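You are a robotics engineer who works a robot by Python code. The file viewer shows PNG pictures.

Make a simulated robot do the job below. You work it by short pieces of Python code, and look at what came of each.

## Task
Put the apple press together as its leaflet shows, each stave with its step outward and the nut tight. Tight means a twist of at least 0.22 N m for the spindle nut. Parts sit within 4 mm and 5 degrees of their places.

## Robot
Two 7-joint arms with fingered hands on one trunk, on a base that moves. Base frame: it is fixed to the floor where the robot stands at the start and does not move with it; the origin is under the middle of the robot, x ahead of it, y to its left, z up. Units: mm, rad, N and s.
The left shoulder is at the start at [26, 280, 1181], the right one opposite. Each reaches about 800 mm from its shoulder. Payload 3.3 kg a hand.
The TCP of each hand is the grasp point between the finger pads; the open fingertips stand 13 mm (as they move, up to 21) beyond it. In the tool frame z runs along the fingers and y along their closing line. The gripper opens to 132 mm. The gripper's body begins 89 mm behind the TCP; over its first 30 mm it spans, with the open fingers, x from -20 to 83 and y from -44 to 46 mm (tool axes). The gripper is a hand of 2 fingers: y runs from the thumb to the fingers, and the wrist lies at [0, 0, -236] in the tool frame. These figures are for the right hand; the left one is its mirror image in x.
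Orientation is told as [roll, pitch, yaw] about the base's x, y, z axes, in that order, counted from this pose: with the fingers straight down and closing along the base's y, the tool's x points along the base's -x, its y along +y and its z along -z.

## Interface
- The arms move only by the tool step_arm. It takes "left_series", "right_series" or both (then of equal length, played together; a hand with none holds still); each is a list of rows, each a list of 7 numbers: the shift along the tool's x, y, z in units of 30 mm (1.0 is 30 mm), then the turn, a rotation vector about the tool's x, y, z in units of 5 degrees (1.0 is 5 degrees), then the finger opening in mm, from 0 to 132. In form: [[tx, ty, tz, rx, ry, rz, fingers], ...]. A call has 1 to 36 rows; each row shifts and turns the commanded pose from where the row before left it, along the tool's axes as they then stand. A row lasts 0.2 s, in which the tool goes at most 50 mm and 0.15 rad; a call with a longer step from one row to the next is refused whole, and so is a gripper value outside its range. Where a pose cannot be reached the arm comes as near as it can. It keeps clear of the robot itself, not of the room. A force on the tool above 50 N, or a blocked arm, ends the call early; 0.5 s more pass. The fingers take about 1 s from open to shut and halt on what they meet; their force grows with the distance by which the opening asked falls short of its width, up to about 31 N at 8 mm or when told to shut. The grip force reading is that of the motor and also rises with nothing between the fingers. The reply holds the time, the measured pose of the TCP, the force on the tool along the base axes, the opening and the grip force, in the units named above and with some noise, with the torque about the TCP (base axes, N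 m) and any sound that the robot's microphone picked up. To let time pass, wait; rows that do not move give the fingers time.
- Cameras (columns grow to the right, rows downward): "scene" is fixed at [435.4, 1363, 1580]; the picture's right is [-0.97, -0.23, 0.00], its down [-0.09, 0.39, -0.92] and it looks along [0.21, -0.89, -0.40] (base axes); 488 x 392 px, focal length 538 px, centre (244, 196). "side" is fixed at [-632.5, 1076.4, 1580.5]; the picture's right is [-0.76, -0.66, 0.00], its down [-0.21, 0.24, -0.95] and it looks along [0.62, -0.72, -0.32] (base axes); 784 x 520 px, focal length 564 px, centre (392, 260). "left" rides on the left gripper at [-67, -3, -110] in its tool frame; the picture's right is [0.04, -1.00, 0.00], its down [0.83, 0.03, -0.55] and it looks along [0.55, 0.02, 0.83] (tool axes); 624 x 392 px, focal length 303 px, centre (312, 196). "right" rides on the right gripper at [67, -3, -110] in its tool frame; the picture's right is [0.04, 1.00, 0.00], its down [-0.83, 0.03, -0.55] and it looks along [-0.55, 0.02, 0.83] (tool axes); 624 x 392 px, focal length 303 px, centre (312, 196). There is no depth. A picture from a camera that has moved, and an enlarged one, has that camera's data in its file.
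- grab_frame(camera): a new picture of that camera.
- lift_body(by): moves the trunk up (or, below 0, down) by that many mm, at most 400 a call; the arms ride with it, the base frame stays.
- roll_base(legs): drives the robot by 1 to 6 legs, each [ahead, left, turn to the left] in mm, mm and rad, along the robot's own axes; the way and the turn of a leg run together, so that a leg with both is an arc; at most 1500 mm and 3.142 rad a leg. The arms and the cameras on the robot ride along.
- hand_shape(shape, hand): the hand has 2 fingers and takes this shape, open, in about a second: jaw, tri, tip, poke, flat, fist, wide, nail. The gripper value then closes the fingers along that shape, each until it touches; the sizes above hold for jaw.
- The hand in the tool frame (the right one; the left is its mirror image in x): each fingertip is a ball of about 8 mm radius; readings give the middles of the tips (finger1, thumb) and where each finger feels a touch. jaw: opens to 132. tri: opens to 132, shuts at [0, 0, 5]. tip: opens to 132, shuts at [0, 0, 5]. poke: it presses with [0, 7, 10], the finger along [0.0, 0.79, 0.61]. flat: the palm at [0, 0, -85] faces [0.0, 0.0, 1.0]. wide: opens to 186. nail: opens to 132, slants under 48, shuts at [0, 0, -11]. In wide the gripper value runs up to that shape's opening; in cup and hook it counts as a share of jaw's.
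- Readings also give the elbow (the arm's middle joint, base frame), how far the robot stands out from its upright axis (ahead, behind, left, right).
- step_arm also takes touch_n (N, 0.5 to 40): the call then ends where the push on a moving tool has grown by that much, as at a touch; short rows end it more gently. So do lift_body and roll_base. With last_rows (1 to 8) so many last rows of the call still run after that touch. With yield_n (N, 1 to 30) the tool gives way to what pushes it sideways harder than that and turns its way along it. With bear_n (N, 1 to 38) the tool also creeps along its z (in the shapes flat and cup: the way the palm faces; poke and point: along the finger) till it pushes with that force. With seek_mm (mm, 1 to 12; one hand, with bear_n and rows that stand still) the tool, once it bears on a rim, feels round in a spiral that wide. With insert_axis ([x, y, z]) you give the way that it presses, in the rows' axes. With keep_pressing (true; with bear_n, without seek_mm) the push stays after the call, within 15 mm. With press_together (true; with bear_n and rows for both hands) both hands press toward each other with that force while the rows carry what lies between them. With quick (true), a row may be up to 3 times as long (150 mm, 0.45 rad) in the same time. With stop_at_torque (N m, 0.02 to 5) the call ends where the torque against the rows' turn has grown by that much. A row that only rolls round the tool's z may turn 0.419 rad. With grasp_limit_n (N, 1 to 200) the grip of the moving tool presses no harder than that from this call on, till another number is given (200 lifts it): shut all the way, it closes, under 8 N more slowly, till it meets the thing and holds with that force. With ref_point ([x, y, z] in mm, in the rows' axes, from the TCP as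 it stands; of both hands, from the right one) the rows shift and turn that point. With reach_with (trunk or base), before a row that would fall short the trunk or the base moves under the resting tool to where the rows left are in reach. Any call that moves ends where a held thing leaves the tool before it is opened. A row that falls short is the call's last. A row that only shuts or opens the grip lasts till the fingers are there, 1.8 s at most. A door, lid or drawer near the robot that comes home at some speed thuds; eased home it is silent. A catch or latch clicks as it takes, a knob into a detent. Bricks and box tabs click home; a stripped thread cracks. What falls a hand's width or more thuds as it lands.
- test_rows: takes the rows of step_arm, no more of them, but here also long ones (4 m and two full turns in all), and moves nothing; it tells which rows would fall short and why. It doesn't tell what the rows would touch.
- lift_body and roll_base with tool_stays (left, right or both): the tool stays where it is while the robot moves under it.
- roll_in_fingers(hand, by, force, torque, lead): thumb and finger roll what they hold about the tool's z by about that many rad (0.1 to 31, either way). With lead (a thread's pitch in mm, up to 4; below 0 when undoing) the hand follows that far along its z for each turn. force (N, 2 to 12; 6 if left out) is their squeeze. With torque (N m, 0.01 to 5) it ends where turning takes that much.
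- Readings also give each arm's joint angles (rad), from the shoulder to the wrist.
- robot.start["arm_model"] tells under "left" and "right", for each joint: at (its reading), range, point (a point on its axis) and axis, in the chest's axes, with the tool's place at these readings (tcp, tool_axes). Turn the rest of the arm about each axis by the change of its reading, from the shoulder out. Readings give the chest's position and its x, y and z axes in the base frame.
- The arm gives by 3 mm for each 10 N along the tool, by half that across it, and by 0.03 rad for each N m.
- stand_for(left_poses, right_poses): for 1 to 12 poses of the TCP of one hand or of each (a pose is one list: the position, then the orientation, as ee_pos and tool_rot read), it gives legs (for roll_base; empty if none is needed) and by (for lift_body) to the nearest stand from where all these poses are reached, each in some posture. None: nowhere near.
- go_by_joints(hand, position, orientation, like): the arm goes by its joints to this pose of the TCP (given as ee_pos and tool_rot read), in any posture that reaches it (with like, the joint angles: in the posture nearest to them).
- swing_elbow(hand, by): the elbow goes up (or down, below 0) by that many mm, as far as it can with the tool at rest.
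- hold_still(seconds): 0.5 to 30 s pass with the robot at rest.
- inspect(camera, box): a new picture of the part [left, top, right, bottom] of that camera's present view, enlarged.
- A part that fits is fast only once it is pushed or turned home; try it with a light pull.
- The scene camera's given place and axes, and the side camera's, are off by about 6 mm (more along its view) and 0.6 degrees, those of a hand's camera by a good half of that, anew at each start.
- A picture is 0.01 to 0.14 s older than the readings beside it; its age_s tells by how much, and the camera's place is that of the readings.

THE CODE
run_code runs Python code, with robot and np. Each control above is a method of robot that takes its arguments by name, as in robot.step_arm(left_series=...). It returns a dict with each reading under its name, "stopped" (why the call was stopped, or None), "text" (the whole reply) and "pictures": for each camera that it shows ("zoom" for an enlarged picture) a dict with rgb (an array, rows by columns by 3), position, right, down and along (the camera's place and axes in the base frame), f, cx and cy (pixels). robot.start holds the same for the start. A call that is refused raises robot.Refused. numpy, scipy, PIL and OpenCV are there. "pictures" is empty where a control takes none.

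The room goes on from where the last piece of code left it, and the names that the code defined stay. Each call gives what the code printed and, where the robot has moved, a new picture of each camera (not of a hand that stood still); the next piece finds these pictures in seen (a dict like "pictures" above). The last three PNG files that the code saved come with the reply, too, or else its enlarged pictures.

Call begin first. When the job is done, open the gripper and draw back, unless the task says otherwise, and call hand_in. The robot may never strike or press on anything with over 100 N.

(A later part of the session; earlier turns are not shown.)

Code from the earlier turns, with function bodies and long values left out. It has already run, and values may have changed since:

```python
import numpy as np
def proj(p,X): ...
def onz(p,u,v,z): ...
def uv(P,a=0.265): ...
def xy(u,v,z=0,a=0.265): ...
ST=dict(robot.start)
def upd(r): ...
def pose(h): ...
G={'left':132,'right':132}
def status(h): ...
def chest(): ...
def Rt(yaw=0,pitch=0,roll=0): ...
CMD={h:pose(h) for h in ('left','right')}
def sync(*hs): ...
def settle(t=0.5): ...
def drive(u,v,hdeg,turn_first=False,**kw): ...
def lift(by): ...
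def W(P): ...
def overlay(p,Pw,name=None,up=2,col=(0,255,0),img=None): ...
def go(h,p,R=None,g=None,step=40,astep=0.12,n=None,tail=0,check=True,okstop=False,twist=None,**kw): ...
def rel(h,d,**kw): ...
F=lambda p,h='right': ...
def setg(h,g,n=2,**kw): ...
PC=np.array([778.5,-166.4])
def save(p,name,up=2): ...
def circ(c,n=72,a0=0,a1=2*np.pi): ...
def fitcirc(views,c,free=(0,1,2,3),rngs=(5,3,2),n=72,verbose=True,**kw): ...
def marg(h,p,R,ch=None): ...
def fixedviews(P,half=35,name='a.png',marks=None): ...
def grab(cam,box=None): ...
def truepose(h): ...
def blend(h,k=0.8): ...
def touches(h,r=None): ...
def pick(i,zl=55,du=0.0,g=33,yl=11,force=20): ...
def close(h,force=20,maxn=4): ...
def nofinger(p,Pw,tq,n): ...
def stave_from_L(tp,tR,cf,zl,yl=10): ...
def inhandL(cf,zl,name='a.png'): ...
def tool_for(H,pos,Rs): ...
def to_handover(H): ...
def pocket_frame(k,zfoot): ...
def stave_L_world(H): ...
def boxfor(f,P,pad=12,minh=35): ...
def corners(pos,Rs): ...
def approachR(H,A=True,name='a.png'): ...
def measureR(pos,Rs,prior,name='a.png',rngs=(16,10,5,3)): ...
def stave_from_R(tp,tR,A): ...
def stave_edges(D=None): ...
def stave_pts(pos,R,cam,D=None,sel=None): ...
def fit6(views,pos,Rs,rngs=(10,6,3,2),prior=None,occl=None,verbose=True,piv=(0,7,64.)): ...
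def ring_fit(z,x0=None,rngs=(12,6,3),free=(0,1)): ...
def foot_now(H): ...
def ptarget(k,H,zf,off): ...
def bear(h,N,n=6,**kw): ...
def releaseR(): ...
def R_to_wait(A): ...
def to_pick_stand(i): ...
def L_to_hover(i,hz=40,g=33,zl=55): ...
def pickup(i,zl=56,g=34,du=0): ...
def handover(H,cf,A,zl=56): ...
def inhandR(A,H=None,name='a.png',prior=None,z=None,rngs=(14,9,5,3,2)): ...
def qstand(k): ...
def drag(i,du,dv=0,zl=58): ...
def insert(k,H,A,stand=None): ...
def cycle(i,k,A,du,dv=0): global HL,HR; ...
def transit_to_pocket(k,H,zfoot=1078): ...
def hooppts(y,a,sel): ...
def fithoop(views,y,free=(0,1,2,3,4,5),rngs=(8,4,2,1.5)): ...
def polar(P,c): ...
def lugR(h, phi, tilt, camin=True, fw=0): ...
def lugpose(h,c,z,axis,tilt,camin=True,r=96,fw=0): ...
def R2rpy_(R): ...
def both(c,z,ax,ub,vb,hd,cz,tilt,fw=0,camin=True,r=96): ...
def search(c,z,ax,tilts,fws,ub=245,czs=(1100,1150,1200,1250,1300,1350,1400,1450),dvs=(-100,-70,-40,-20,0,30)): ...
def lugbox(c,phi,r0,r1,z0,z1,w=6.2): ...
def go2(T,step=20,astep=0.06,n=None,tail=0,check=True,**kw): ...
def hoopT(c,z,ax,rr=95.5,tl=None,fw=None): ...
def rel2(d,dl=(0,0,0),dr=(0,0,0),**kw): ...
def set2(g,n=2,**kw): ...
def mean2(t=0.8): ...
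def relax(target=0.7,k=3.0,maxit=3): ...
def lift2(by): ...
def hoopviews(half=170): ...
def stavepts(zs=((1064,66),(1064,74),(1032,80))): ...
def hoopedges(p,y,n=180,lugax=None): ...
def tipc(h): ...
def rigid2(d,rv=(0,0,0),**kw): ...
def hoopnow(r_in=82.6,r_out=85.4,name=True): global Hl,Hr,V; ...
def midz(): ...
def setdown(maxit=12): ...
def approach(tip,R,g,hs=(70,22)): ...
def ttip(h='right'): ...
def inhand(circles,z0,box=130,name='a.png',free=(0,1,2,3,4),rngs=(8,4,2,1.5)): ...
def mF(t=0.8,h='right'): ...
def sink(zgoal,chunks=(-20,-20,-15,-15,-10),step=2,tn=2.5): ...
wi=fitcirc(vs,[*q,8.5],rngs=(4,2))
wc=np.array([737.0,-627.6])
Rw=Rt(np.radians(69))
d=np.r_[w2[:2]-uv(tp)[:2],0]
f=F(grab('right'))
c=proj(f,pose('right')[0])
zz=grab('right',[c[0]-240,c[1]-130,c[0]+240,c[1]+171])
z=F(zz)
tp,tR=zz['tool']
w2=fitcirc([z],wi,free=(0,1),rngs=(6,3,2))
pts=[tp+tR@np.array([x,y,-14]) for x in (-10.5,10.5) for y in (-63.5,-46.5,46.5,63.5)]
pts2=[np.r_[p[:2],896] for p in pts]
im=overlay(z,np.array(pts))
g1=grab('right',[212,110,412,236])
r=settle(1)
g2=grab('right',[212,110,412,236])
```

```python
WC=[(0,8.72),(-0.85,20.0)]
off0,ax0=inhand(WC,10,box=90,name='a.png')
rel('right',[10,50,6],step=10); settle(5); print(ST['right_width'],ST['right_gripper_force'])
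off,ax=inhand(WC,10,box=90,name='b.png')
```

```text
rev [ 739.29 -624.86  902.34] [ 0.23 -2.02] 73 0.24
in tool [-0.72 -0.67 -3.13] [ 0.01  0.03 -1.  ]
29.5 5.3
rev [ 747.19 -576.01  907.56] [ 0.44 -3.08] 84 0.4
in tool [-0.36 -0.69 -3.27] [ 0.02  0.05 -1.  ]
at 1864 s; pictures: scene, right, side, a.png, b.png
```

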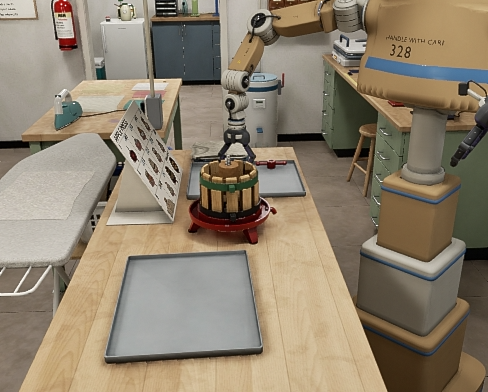

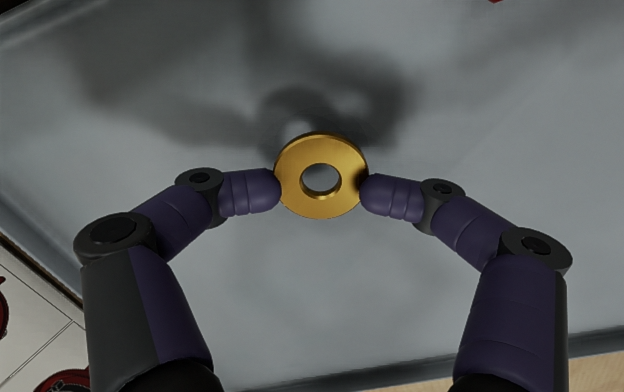

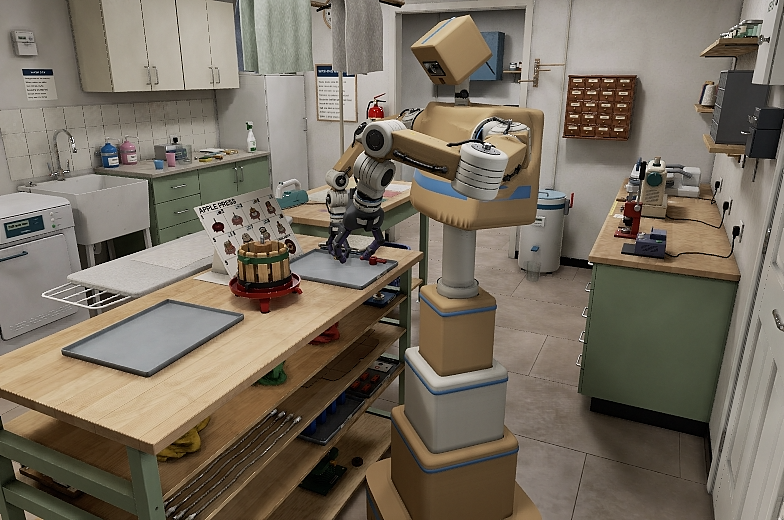

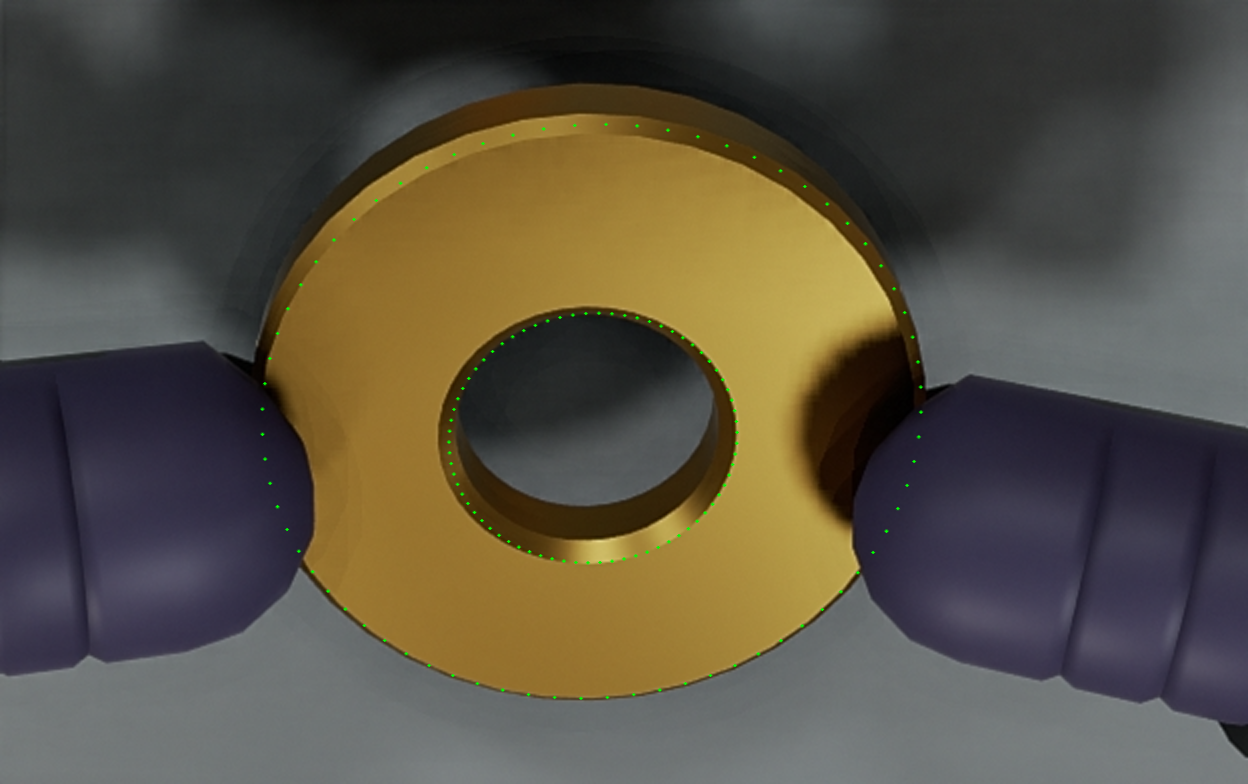

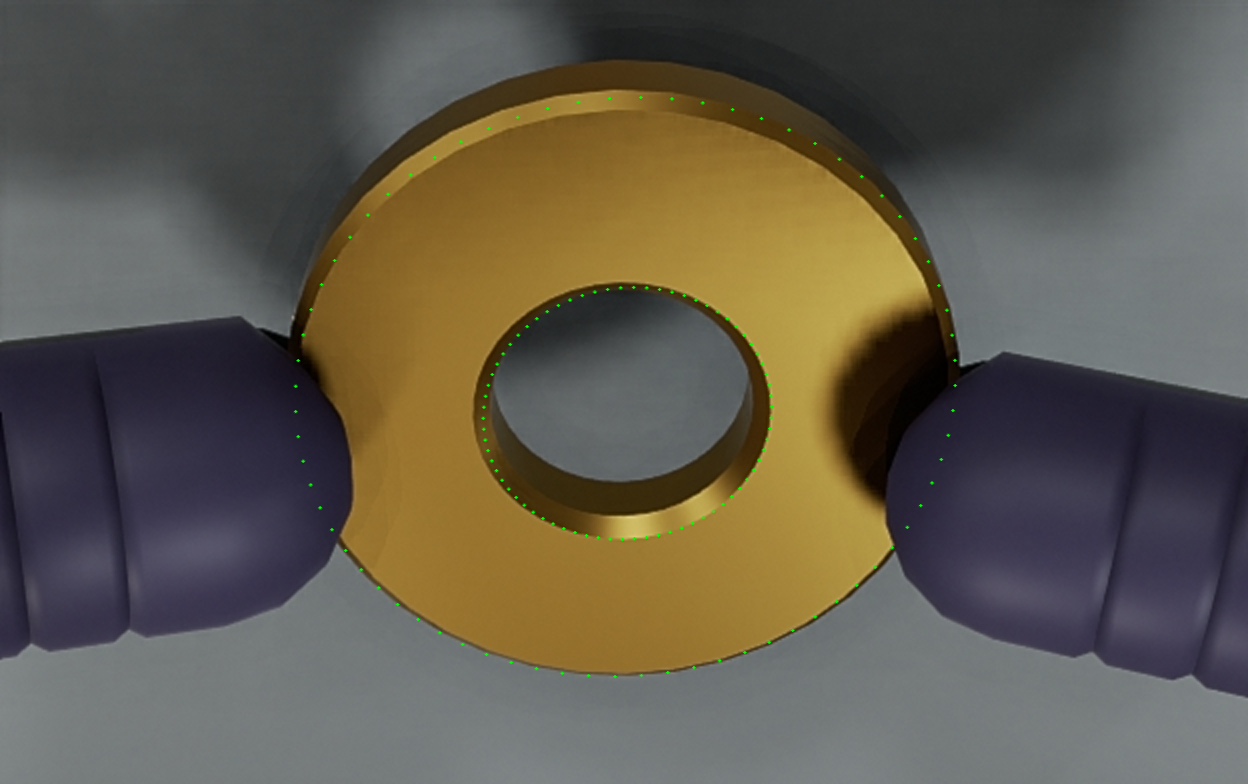

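```python
go('right',xy(770,-520,1060),step=12); lift(1465-chest()[0][2]); go('right',xy(775,-470,1120),step=12); print(ST['right_width'],uv(pose('right')[0]))
drive(196,-190,45); print(ST['right_width'],uv(pose('right')[0]))
go('right',xy(*PC,1118),step=12); settle(); blend('right'); go('right',xy(*PC,1106),step=6); settle(); status('right')
off,ax=inhand(WC,10.6,box=90,name='b.png',rngs=(12,8,4,2,1.5),free=(0,1))
o=fixedviews(xy(778,-166,1095),half=70,name='a.png')
```

```text
29.4 [ 774.08 -470.56 1120.2 ]
base [ 195.19 -189.85   44.92]
29.4 [ 791.21 -328.39 1120.4 ]
right pos [ 794.7   44.9 1106.1] rot [0.001, 0.001, 1.471] F [0.3, 0.2, -0.5] M [-0.02, 0.02, 0.0] w 29.3 gf 5.3 q [ 1.63  0.78 -1.95  1.37 -1.25  0.1   0.18]
rev [ 780.78 -167.74 1110.97] [0. 0.] 108 0.25
in tool [ 1.08 -1.13 -5.6 ] [-0. -0. -1.]
at 1879 s; pictures: scene, right, left, side, b.png, a.png
```

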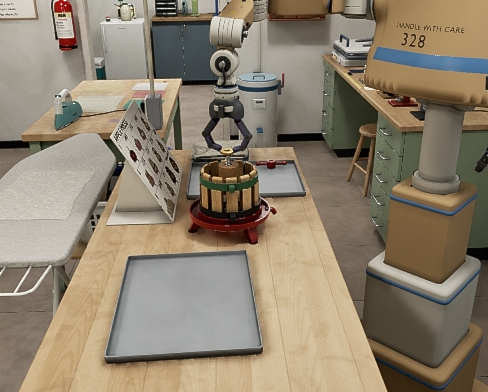

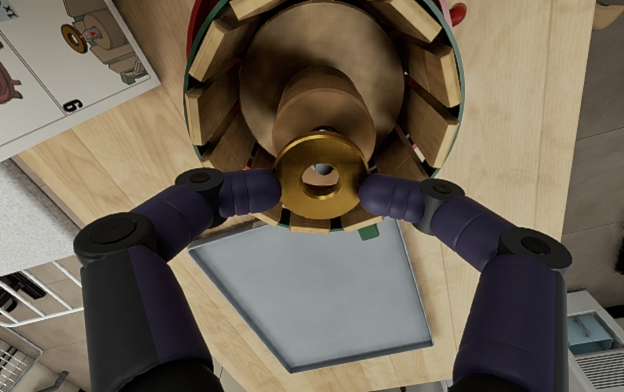

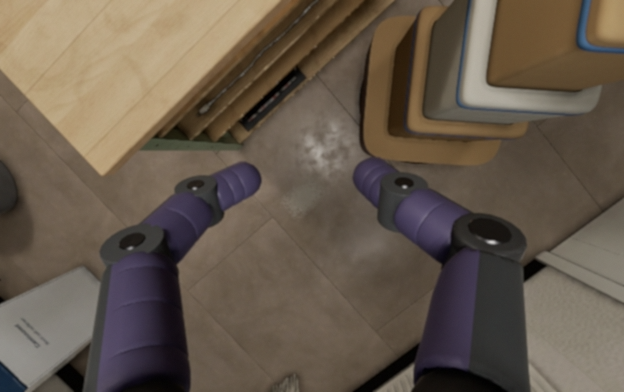

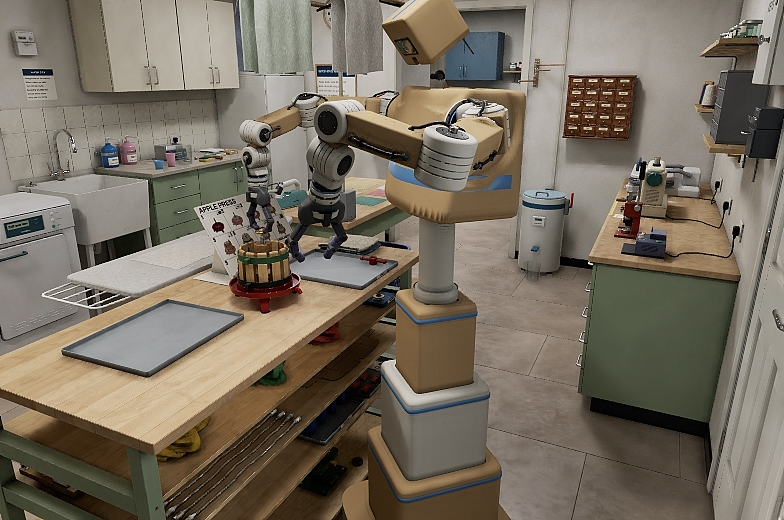

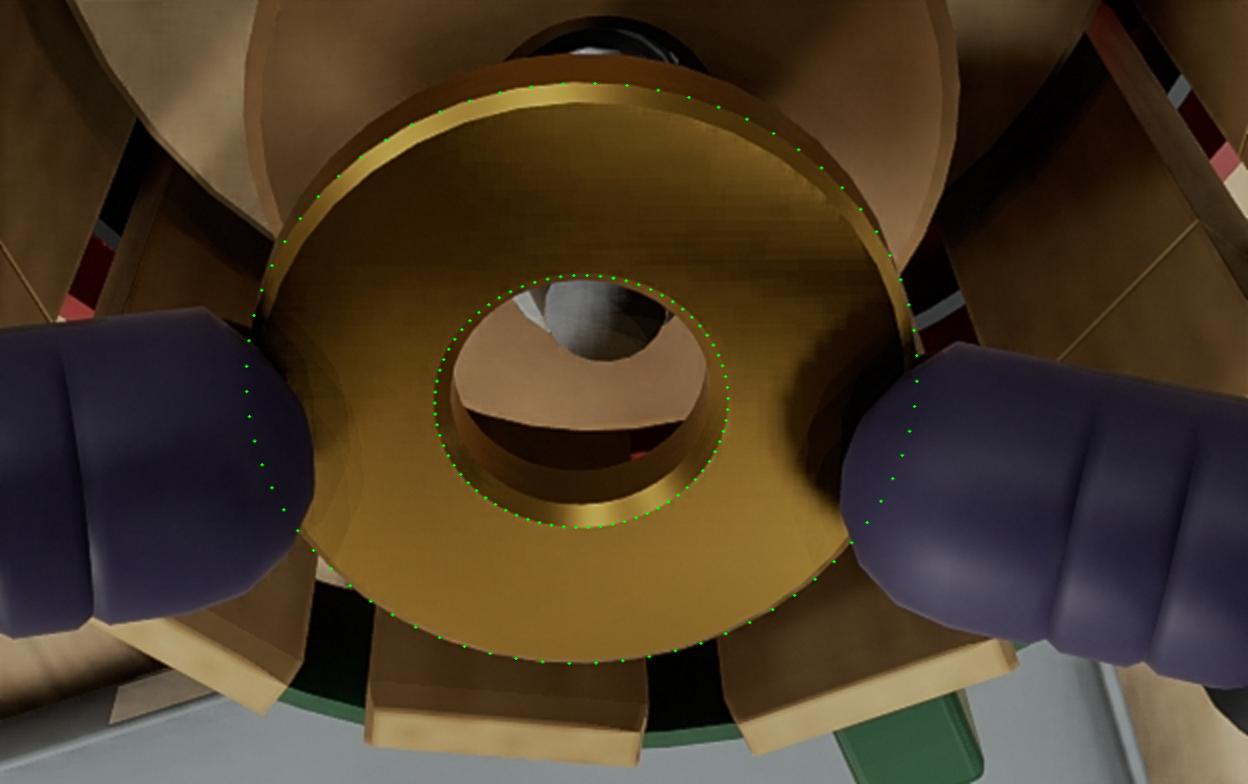

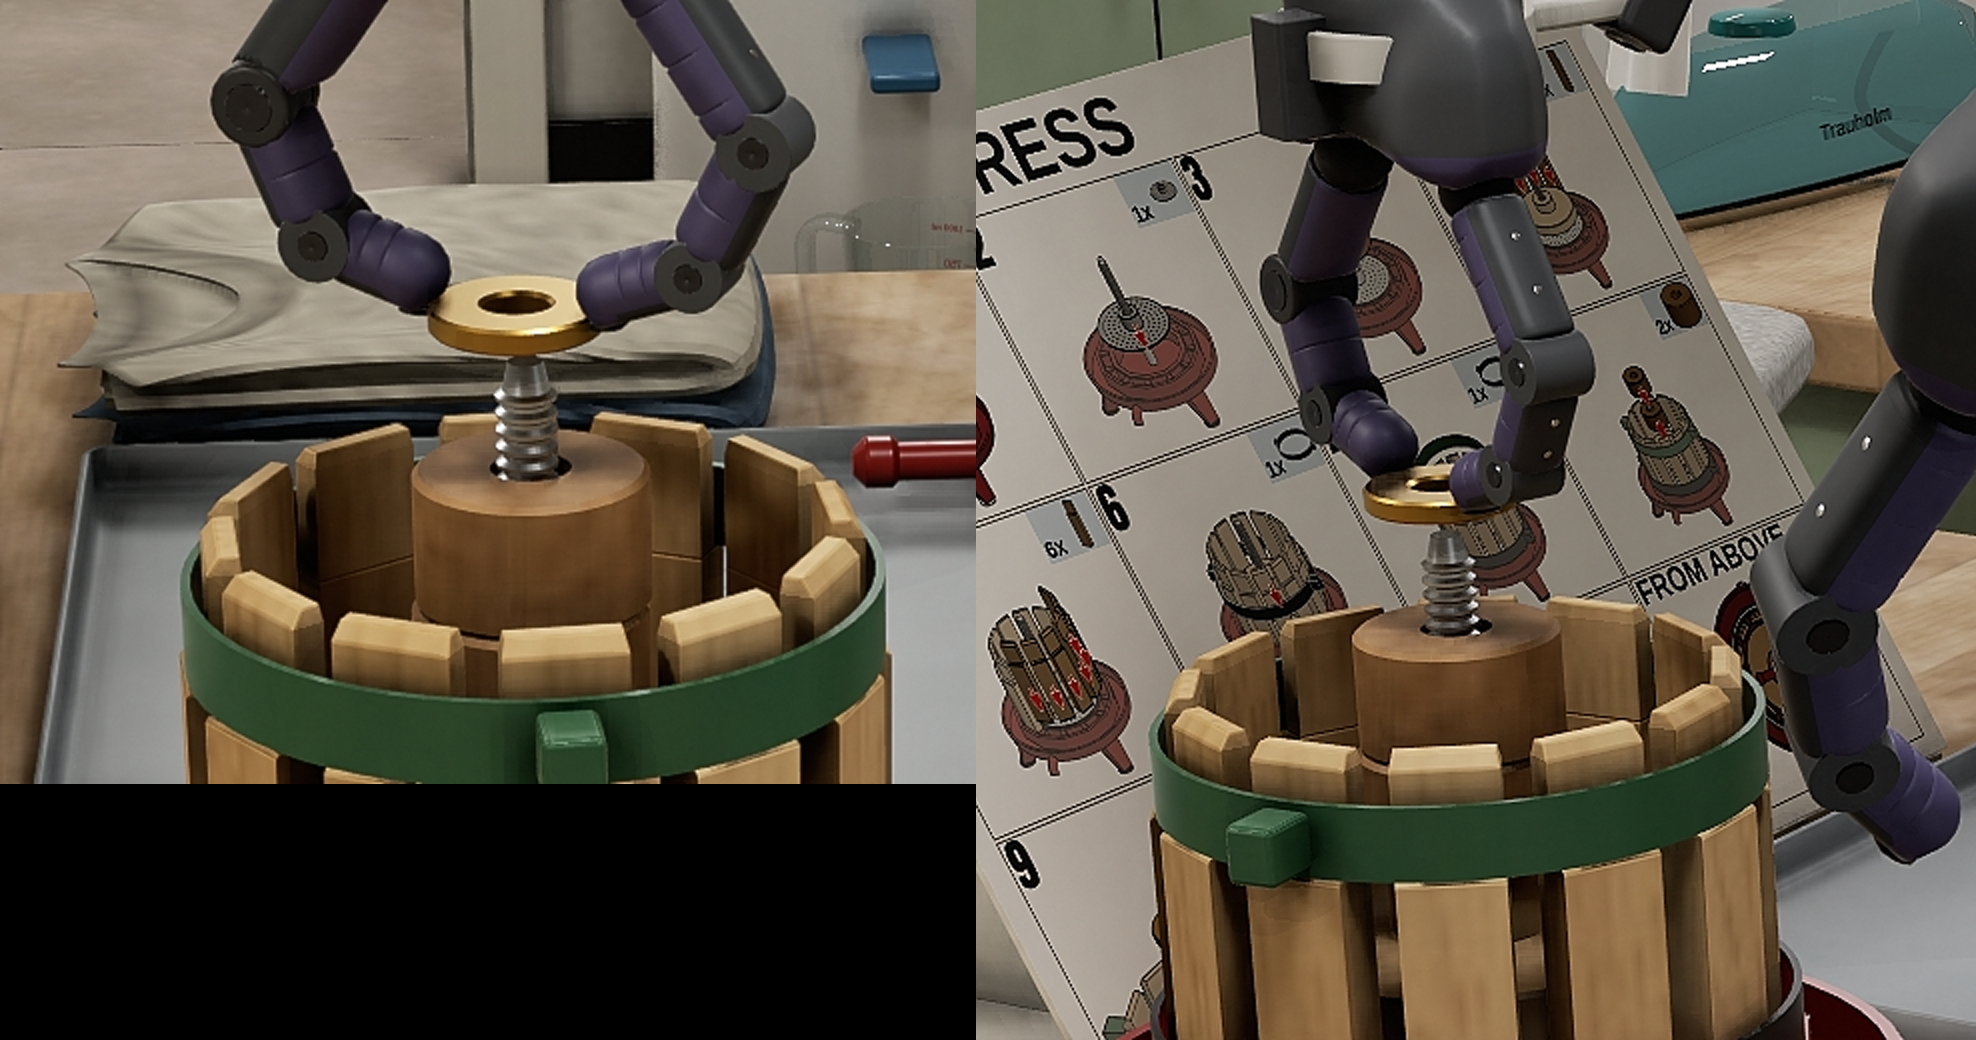

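```python
rel('right',[-2.1,1.1,-3],n=2); r=rel('right',[0,0,-10],step=1.5,touch_n=1.5); mF()
off,ax=inhand(WC,10.6,box=70,name='b.png',rngs=(12,8,4,2,1.5),free=(0,1))
o=fixedviews(xy(778,-166,1095),half=70,name='a.png')
```

```text
F [-0.12 -0.14 -0.82] tip [ 776.64 -166.06 1087.33] w 29.3
rev [ 776.98 -167.15 1097.79] [0. 0.] 27 0.58
in tool [ 0.36 -0.39 -5.6 ] [ 0.  0. -1.]
at 1883 s; pictures: scene, right, side, b.png, a.png
```

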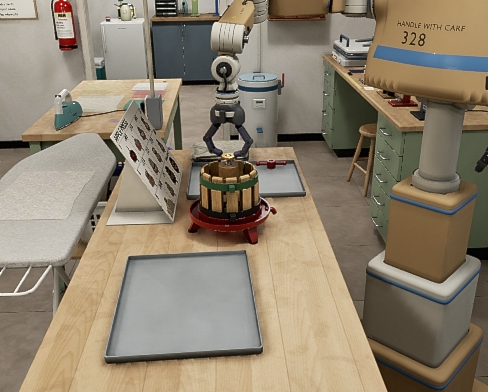

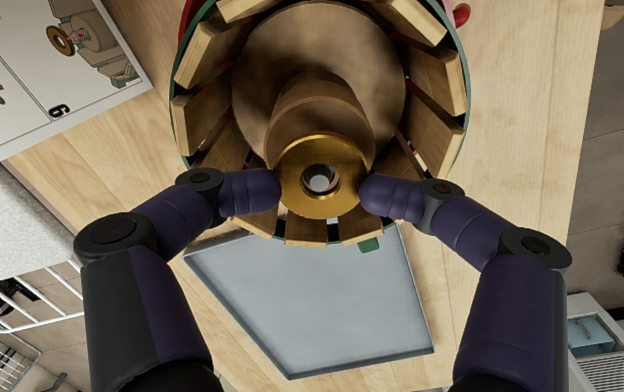

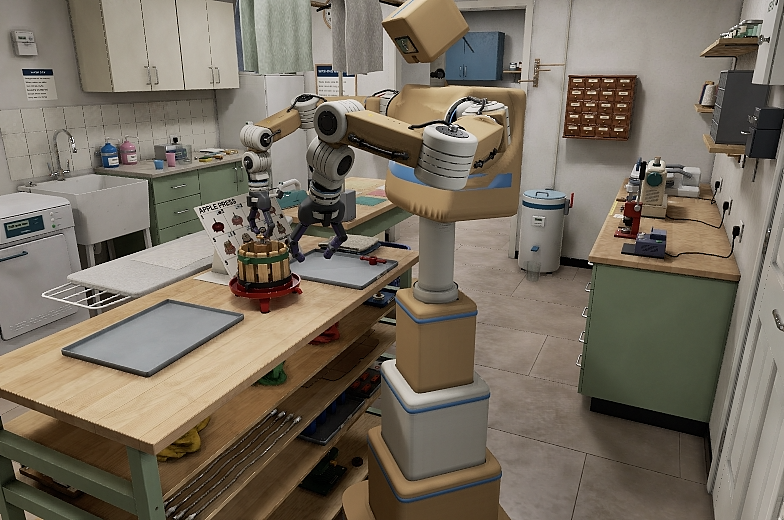

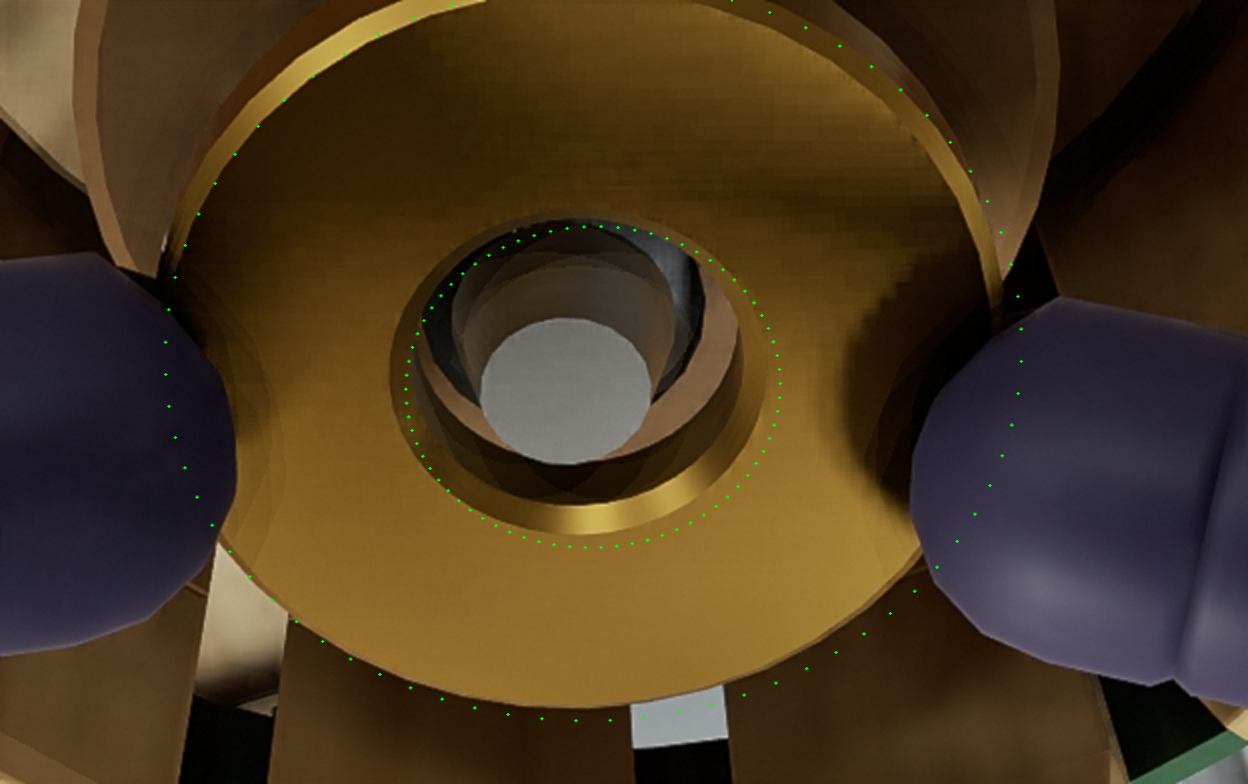

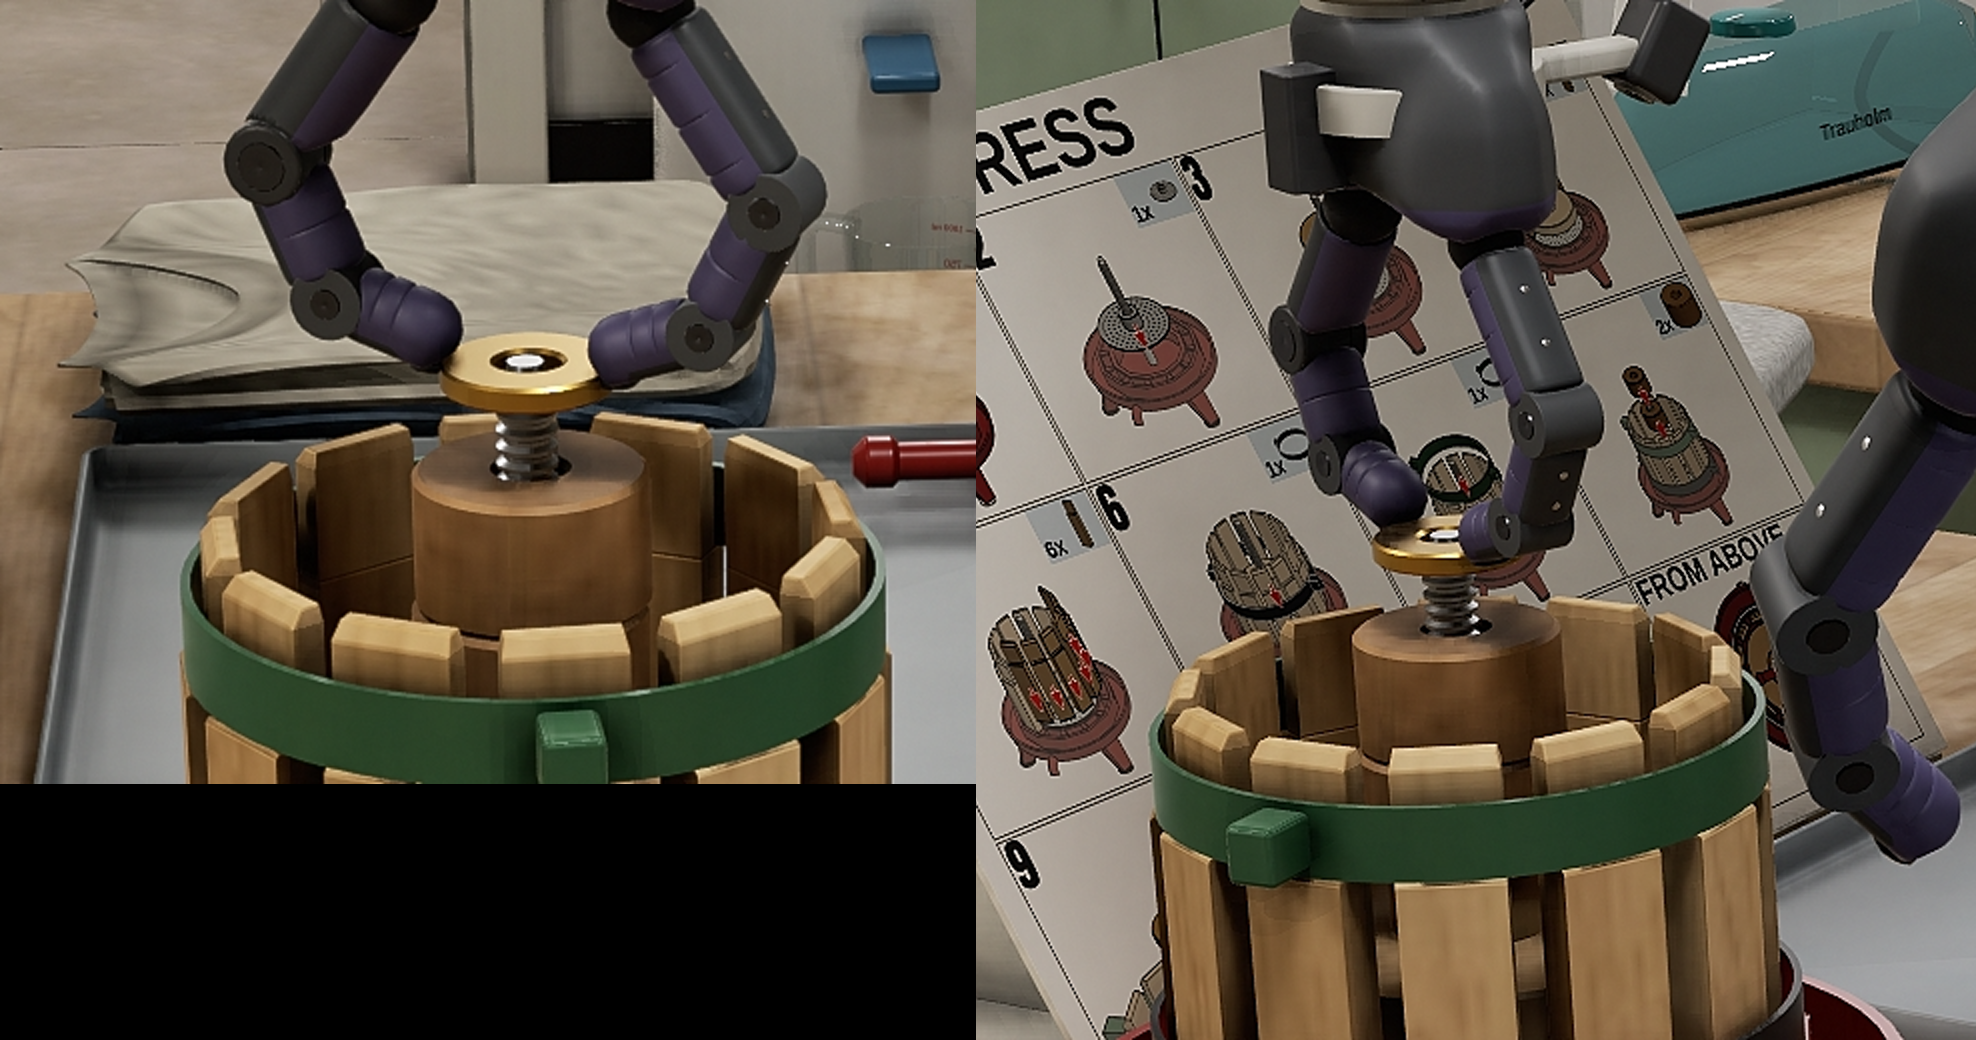

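```python
rel('right',[0.7,0.3,-1],n=1); r=rel('right',[0,0,-15],step=1,touch_n=1.5,check=False); mF()
if not r['stopped']:
    r=rel('right',[0,0,-8],step=0.7,touch_n=1.5,check=False); mF()
print(uv(truepose('right')[0]))
o=fixedviews(xy(778,-166,1085),half=70,name='a.png')
```

```text
F [-0.13  0.15 -0.78] tip [ 778.69 -165.01 1071.55] w 29.3
STOPPED: stopped in row 8 (right hand): the force on the tool changed by as much as was asked; the commanded pose now lies on the row's line, as far along as the tool got
F [-0.17  0.15 -0.67] tip [ 778.2  -163.53 1067.87] w 29.3
[ 778.2  -163.53 1072.87]
at 1890 s; pictures: scene, right, side, a.png
```

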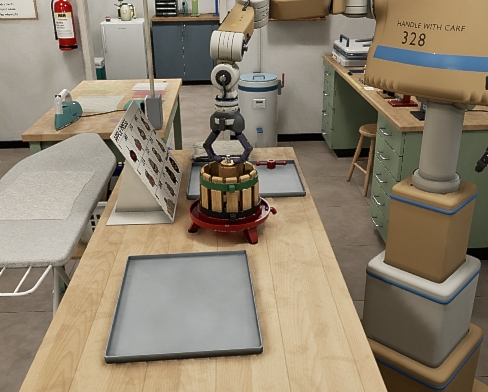

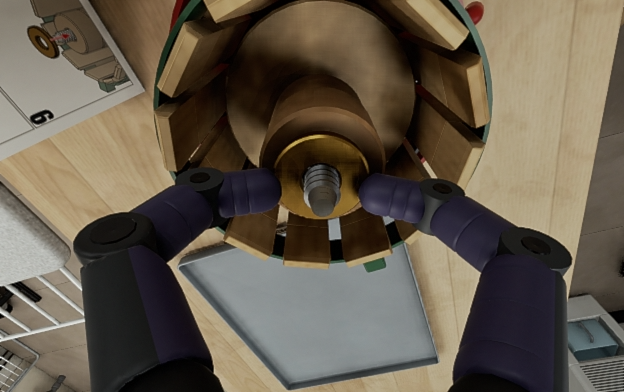

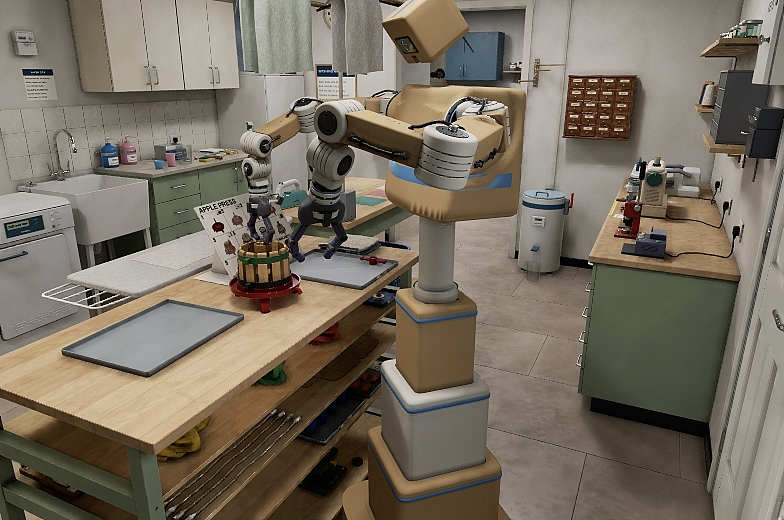

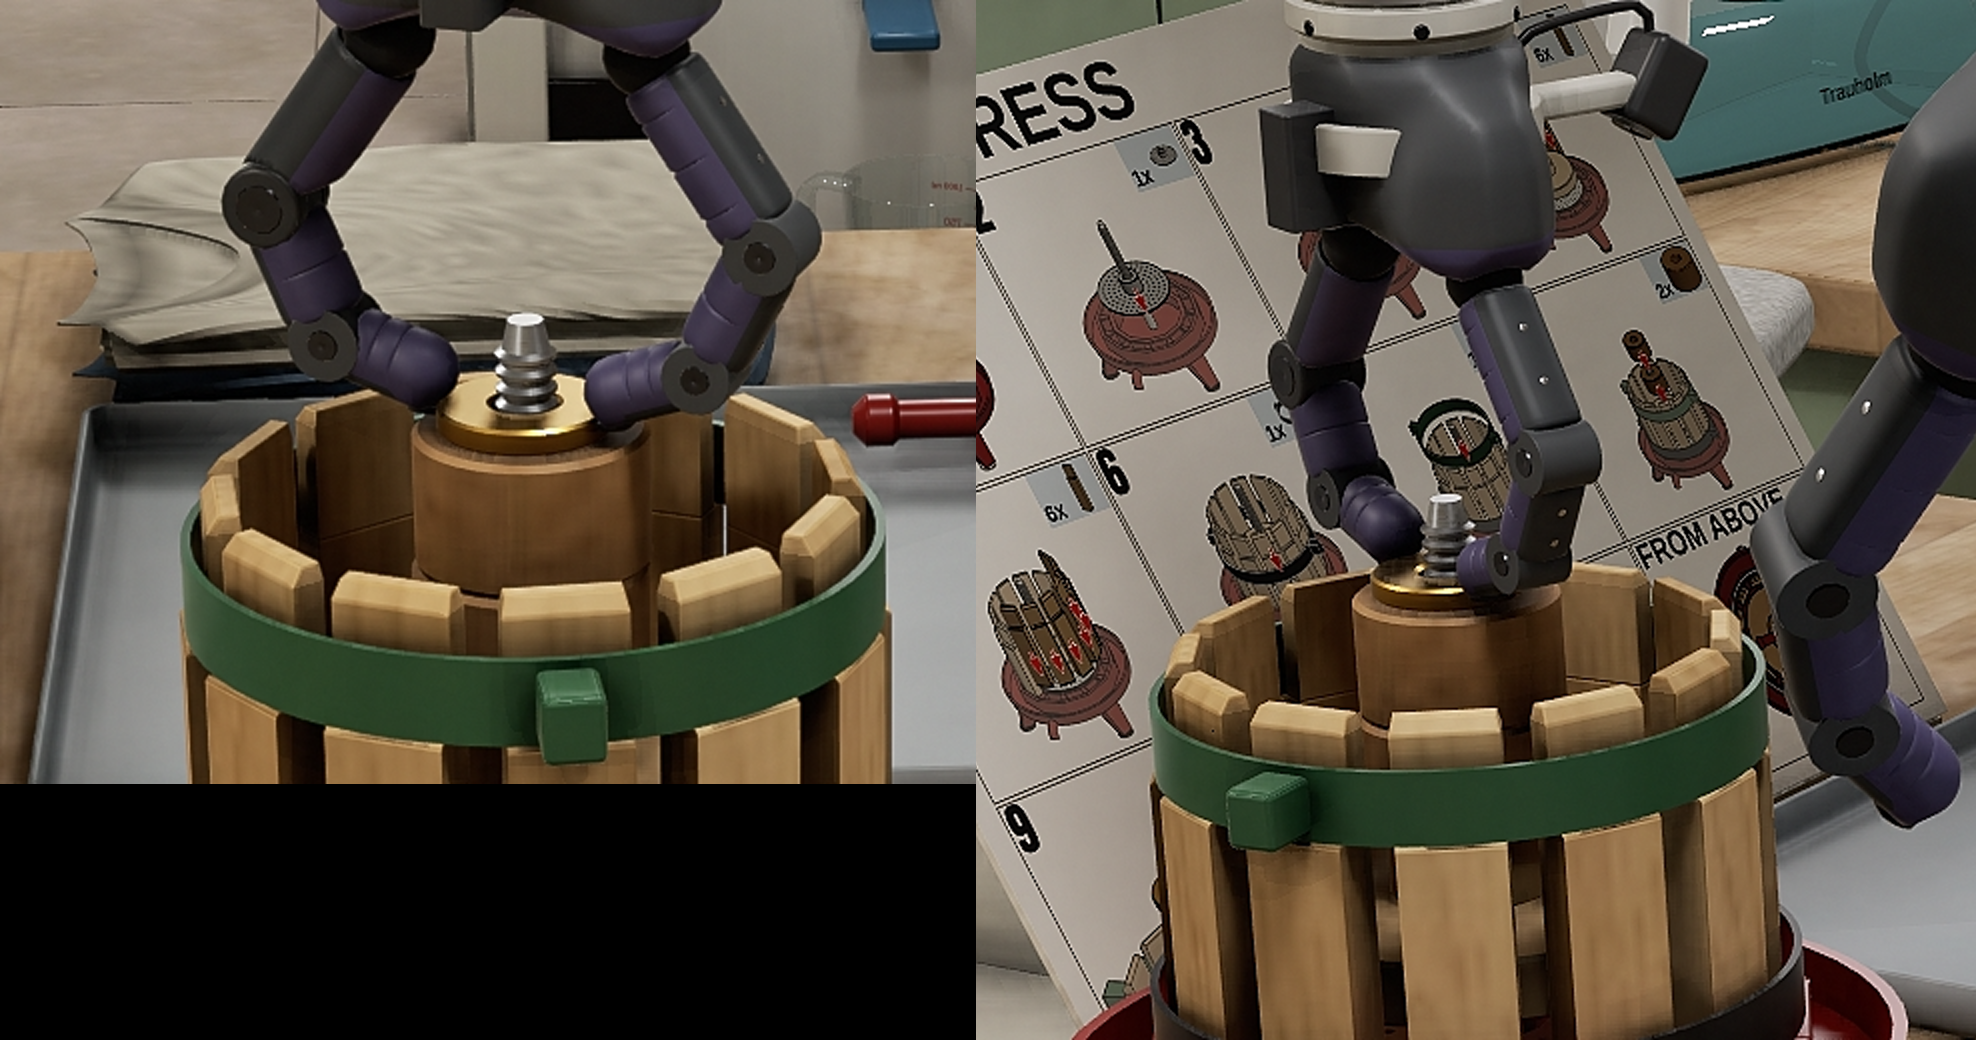

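```python
rel('right',[0,-0.5,-0.6],n=1,check=False); setg('right',46,5); mF(); rel('right',[0,0,12],step=3,check=False); rel('right',[0,0,50],step=15)
r=upd(robot.hand_shape(shape='jaw',hand='right')); G['right']=132; settle(); sync('right')
o=fixedviews(xy(778,-166,1075),half=70,name='a.png')
go('right',xy(770,-300,1150),g=46); drive(150,-300,45); print(ttip(),ST['right_shape'])
nc=np.array([623.6,-626.2])
for yaw in (0,180):
    for cz in (1465,1400): 
        ch=chest(); print(yaw,cz,marg('right',xy(*nc,905),Rt(np.radians(yaw)),(np.r_[ch[0][:2],cz],ch[1])))
```

```text
F [0.08 0.14 0.22] tip [ 778.   -163.3  1068.31] w 47.2
base [ 152.05 -300.72   44.86]
[ 721.52 -414.93 1146.27] jaw
0 1465 (np.float64(0.96), array([-0.08,  1.42, -1.09,  1.55, -0.4 , -0.13,  0.77]))
0 1400 (np.float64(0.72), array([ 0.52,  1.65, -1.66,  1.79, -0.44, -0.14,  0.84]))
180 1465 (np.float64(0.96), array([-0.08,  1.42, -1.09,  1.55, -0.4 , -0.13, -2.37]))
180 1400 (np.float64(0.72), array([ 0.51,  1.65, -1.65,  1.79, -0.44, -0.14, -2.3 ]))
at 1901 s; pictures: scene, right, left, side, a.png
```

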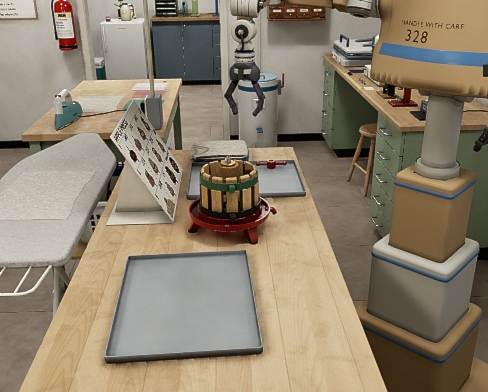

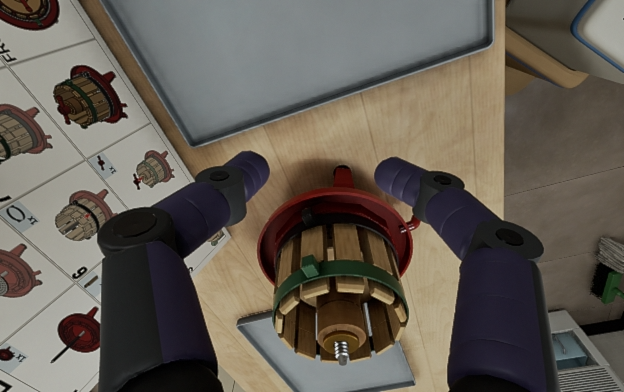

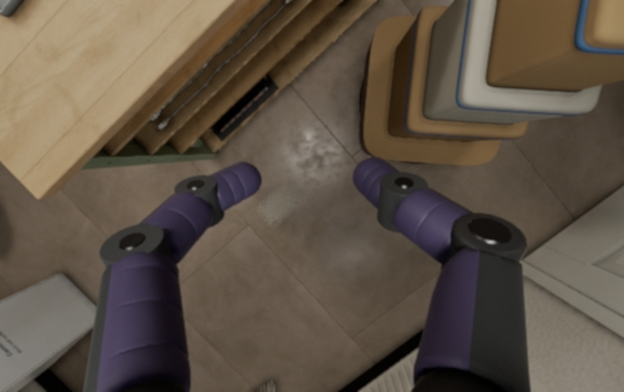

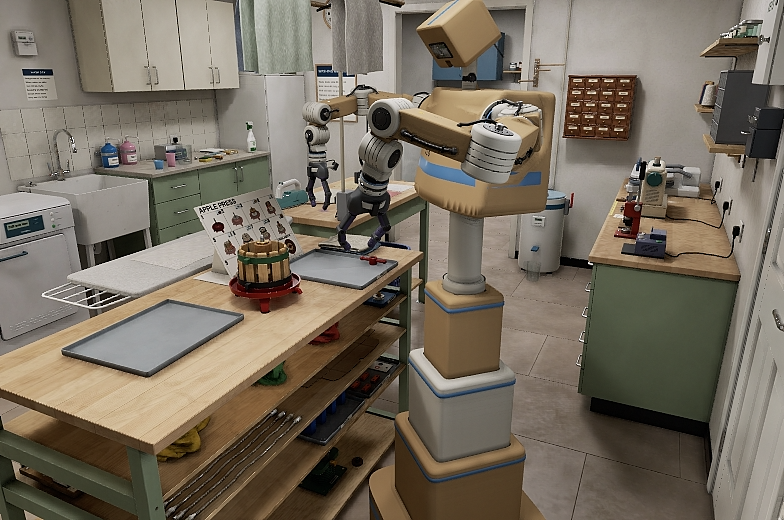

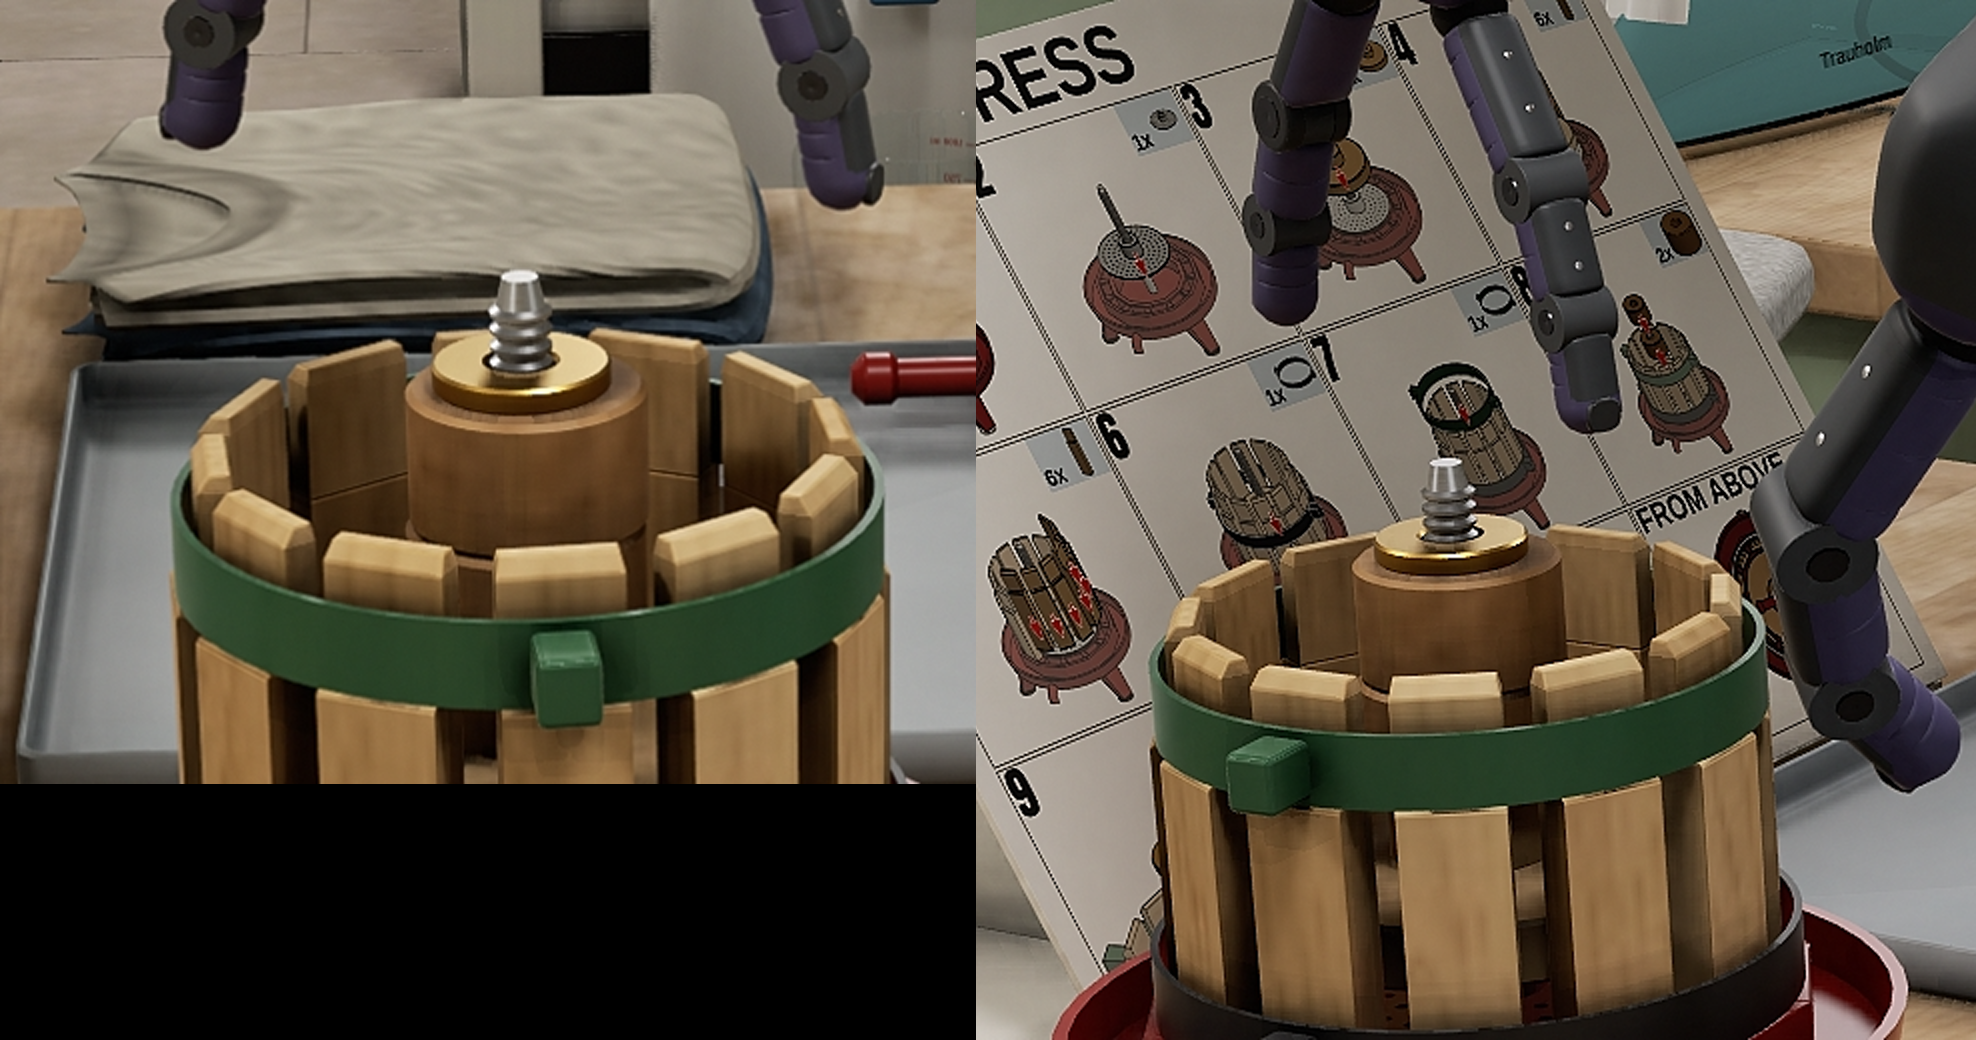

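```python
Rn=Rt(0)
go('right',xy(660,-600,1040),Rn,g=43)
p=approach(xy(*nc,902.5),Rn,43,hs=(70,25)); status('right')
r=go('right',p,Rn,step=6,touch_n=3); settle(); t=ttip(); print(r['stopped'],t)
NC=[(0,15.88),(0.36,7.3)]
off,ax=inhand(NC,910.44-t[2],box=110,free=(0,1),rngs=(10,6,3,2))
```

```text
blend [-0.84 -0.64  1.87] [2.12 0.15 0.35]
right pos [ 766.8 -438.3  932.3] rot [-0.002, -0.001, 0.264] F [0.3, -0.5, 1.0] M [0.02, -0.01, 0.01] w 43.9 gf 0.1 q [ 1.3   1.53 -2.55  1.69 -0.32 -0.13  0.87]
None [ 622.36 -623.19  902.3 ]
rev [ 624.17 -625.42  910.19] [0. 0.] 47 0.67
in tool [-1.9  -2.16 -3.15] [ 0.    0.01 -1.  ]
at 1909 s; pictures: scene, right, side, a.png
```

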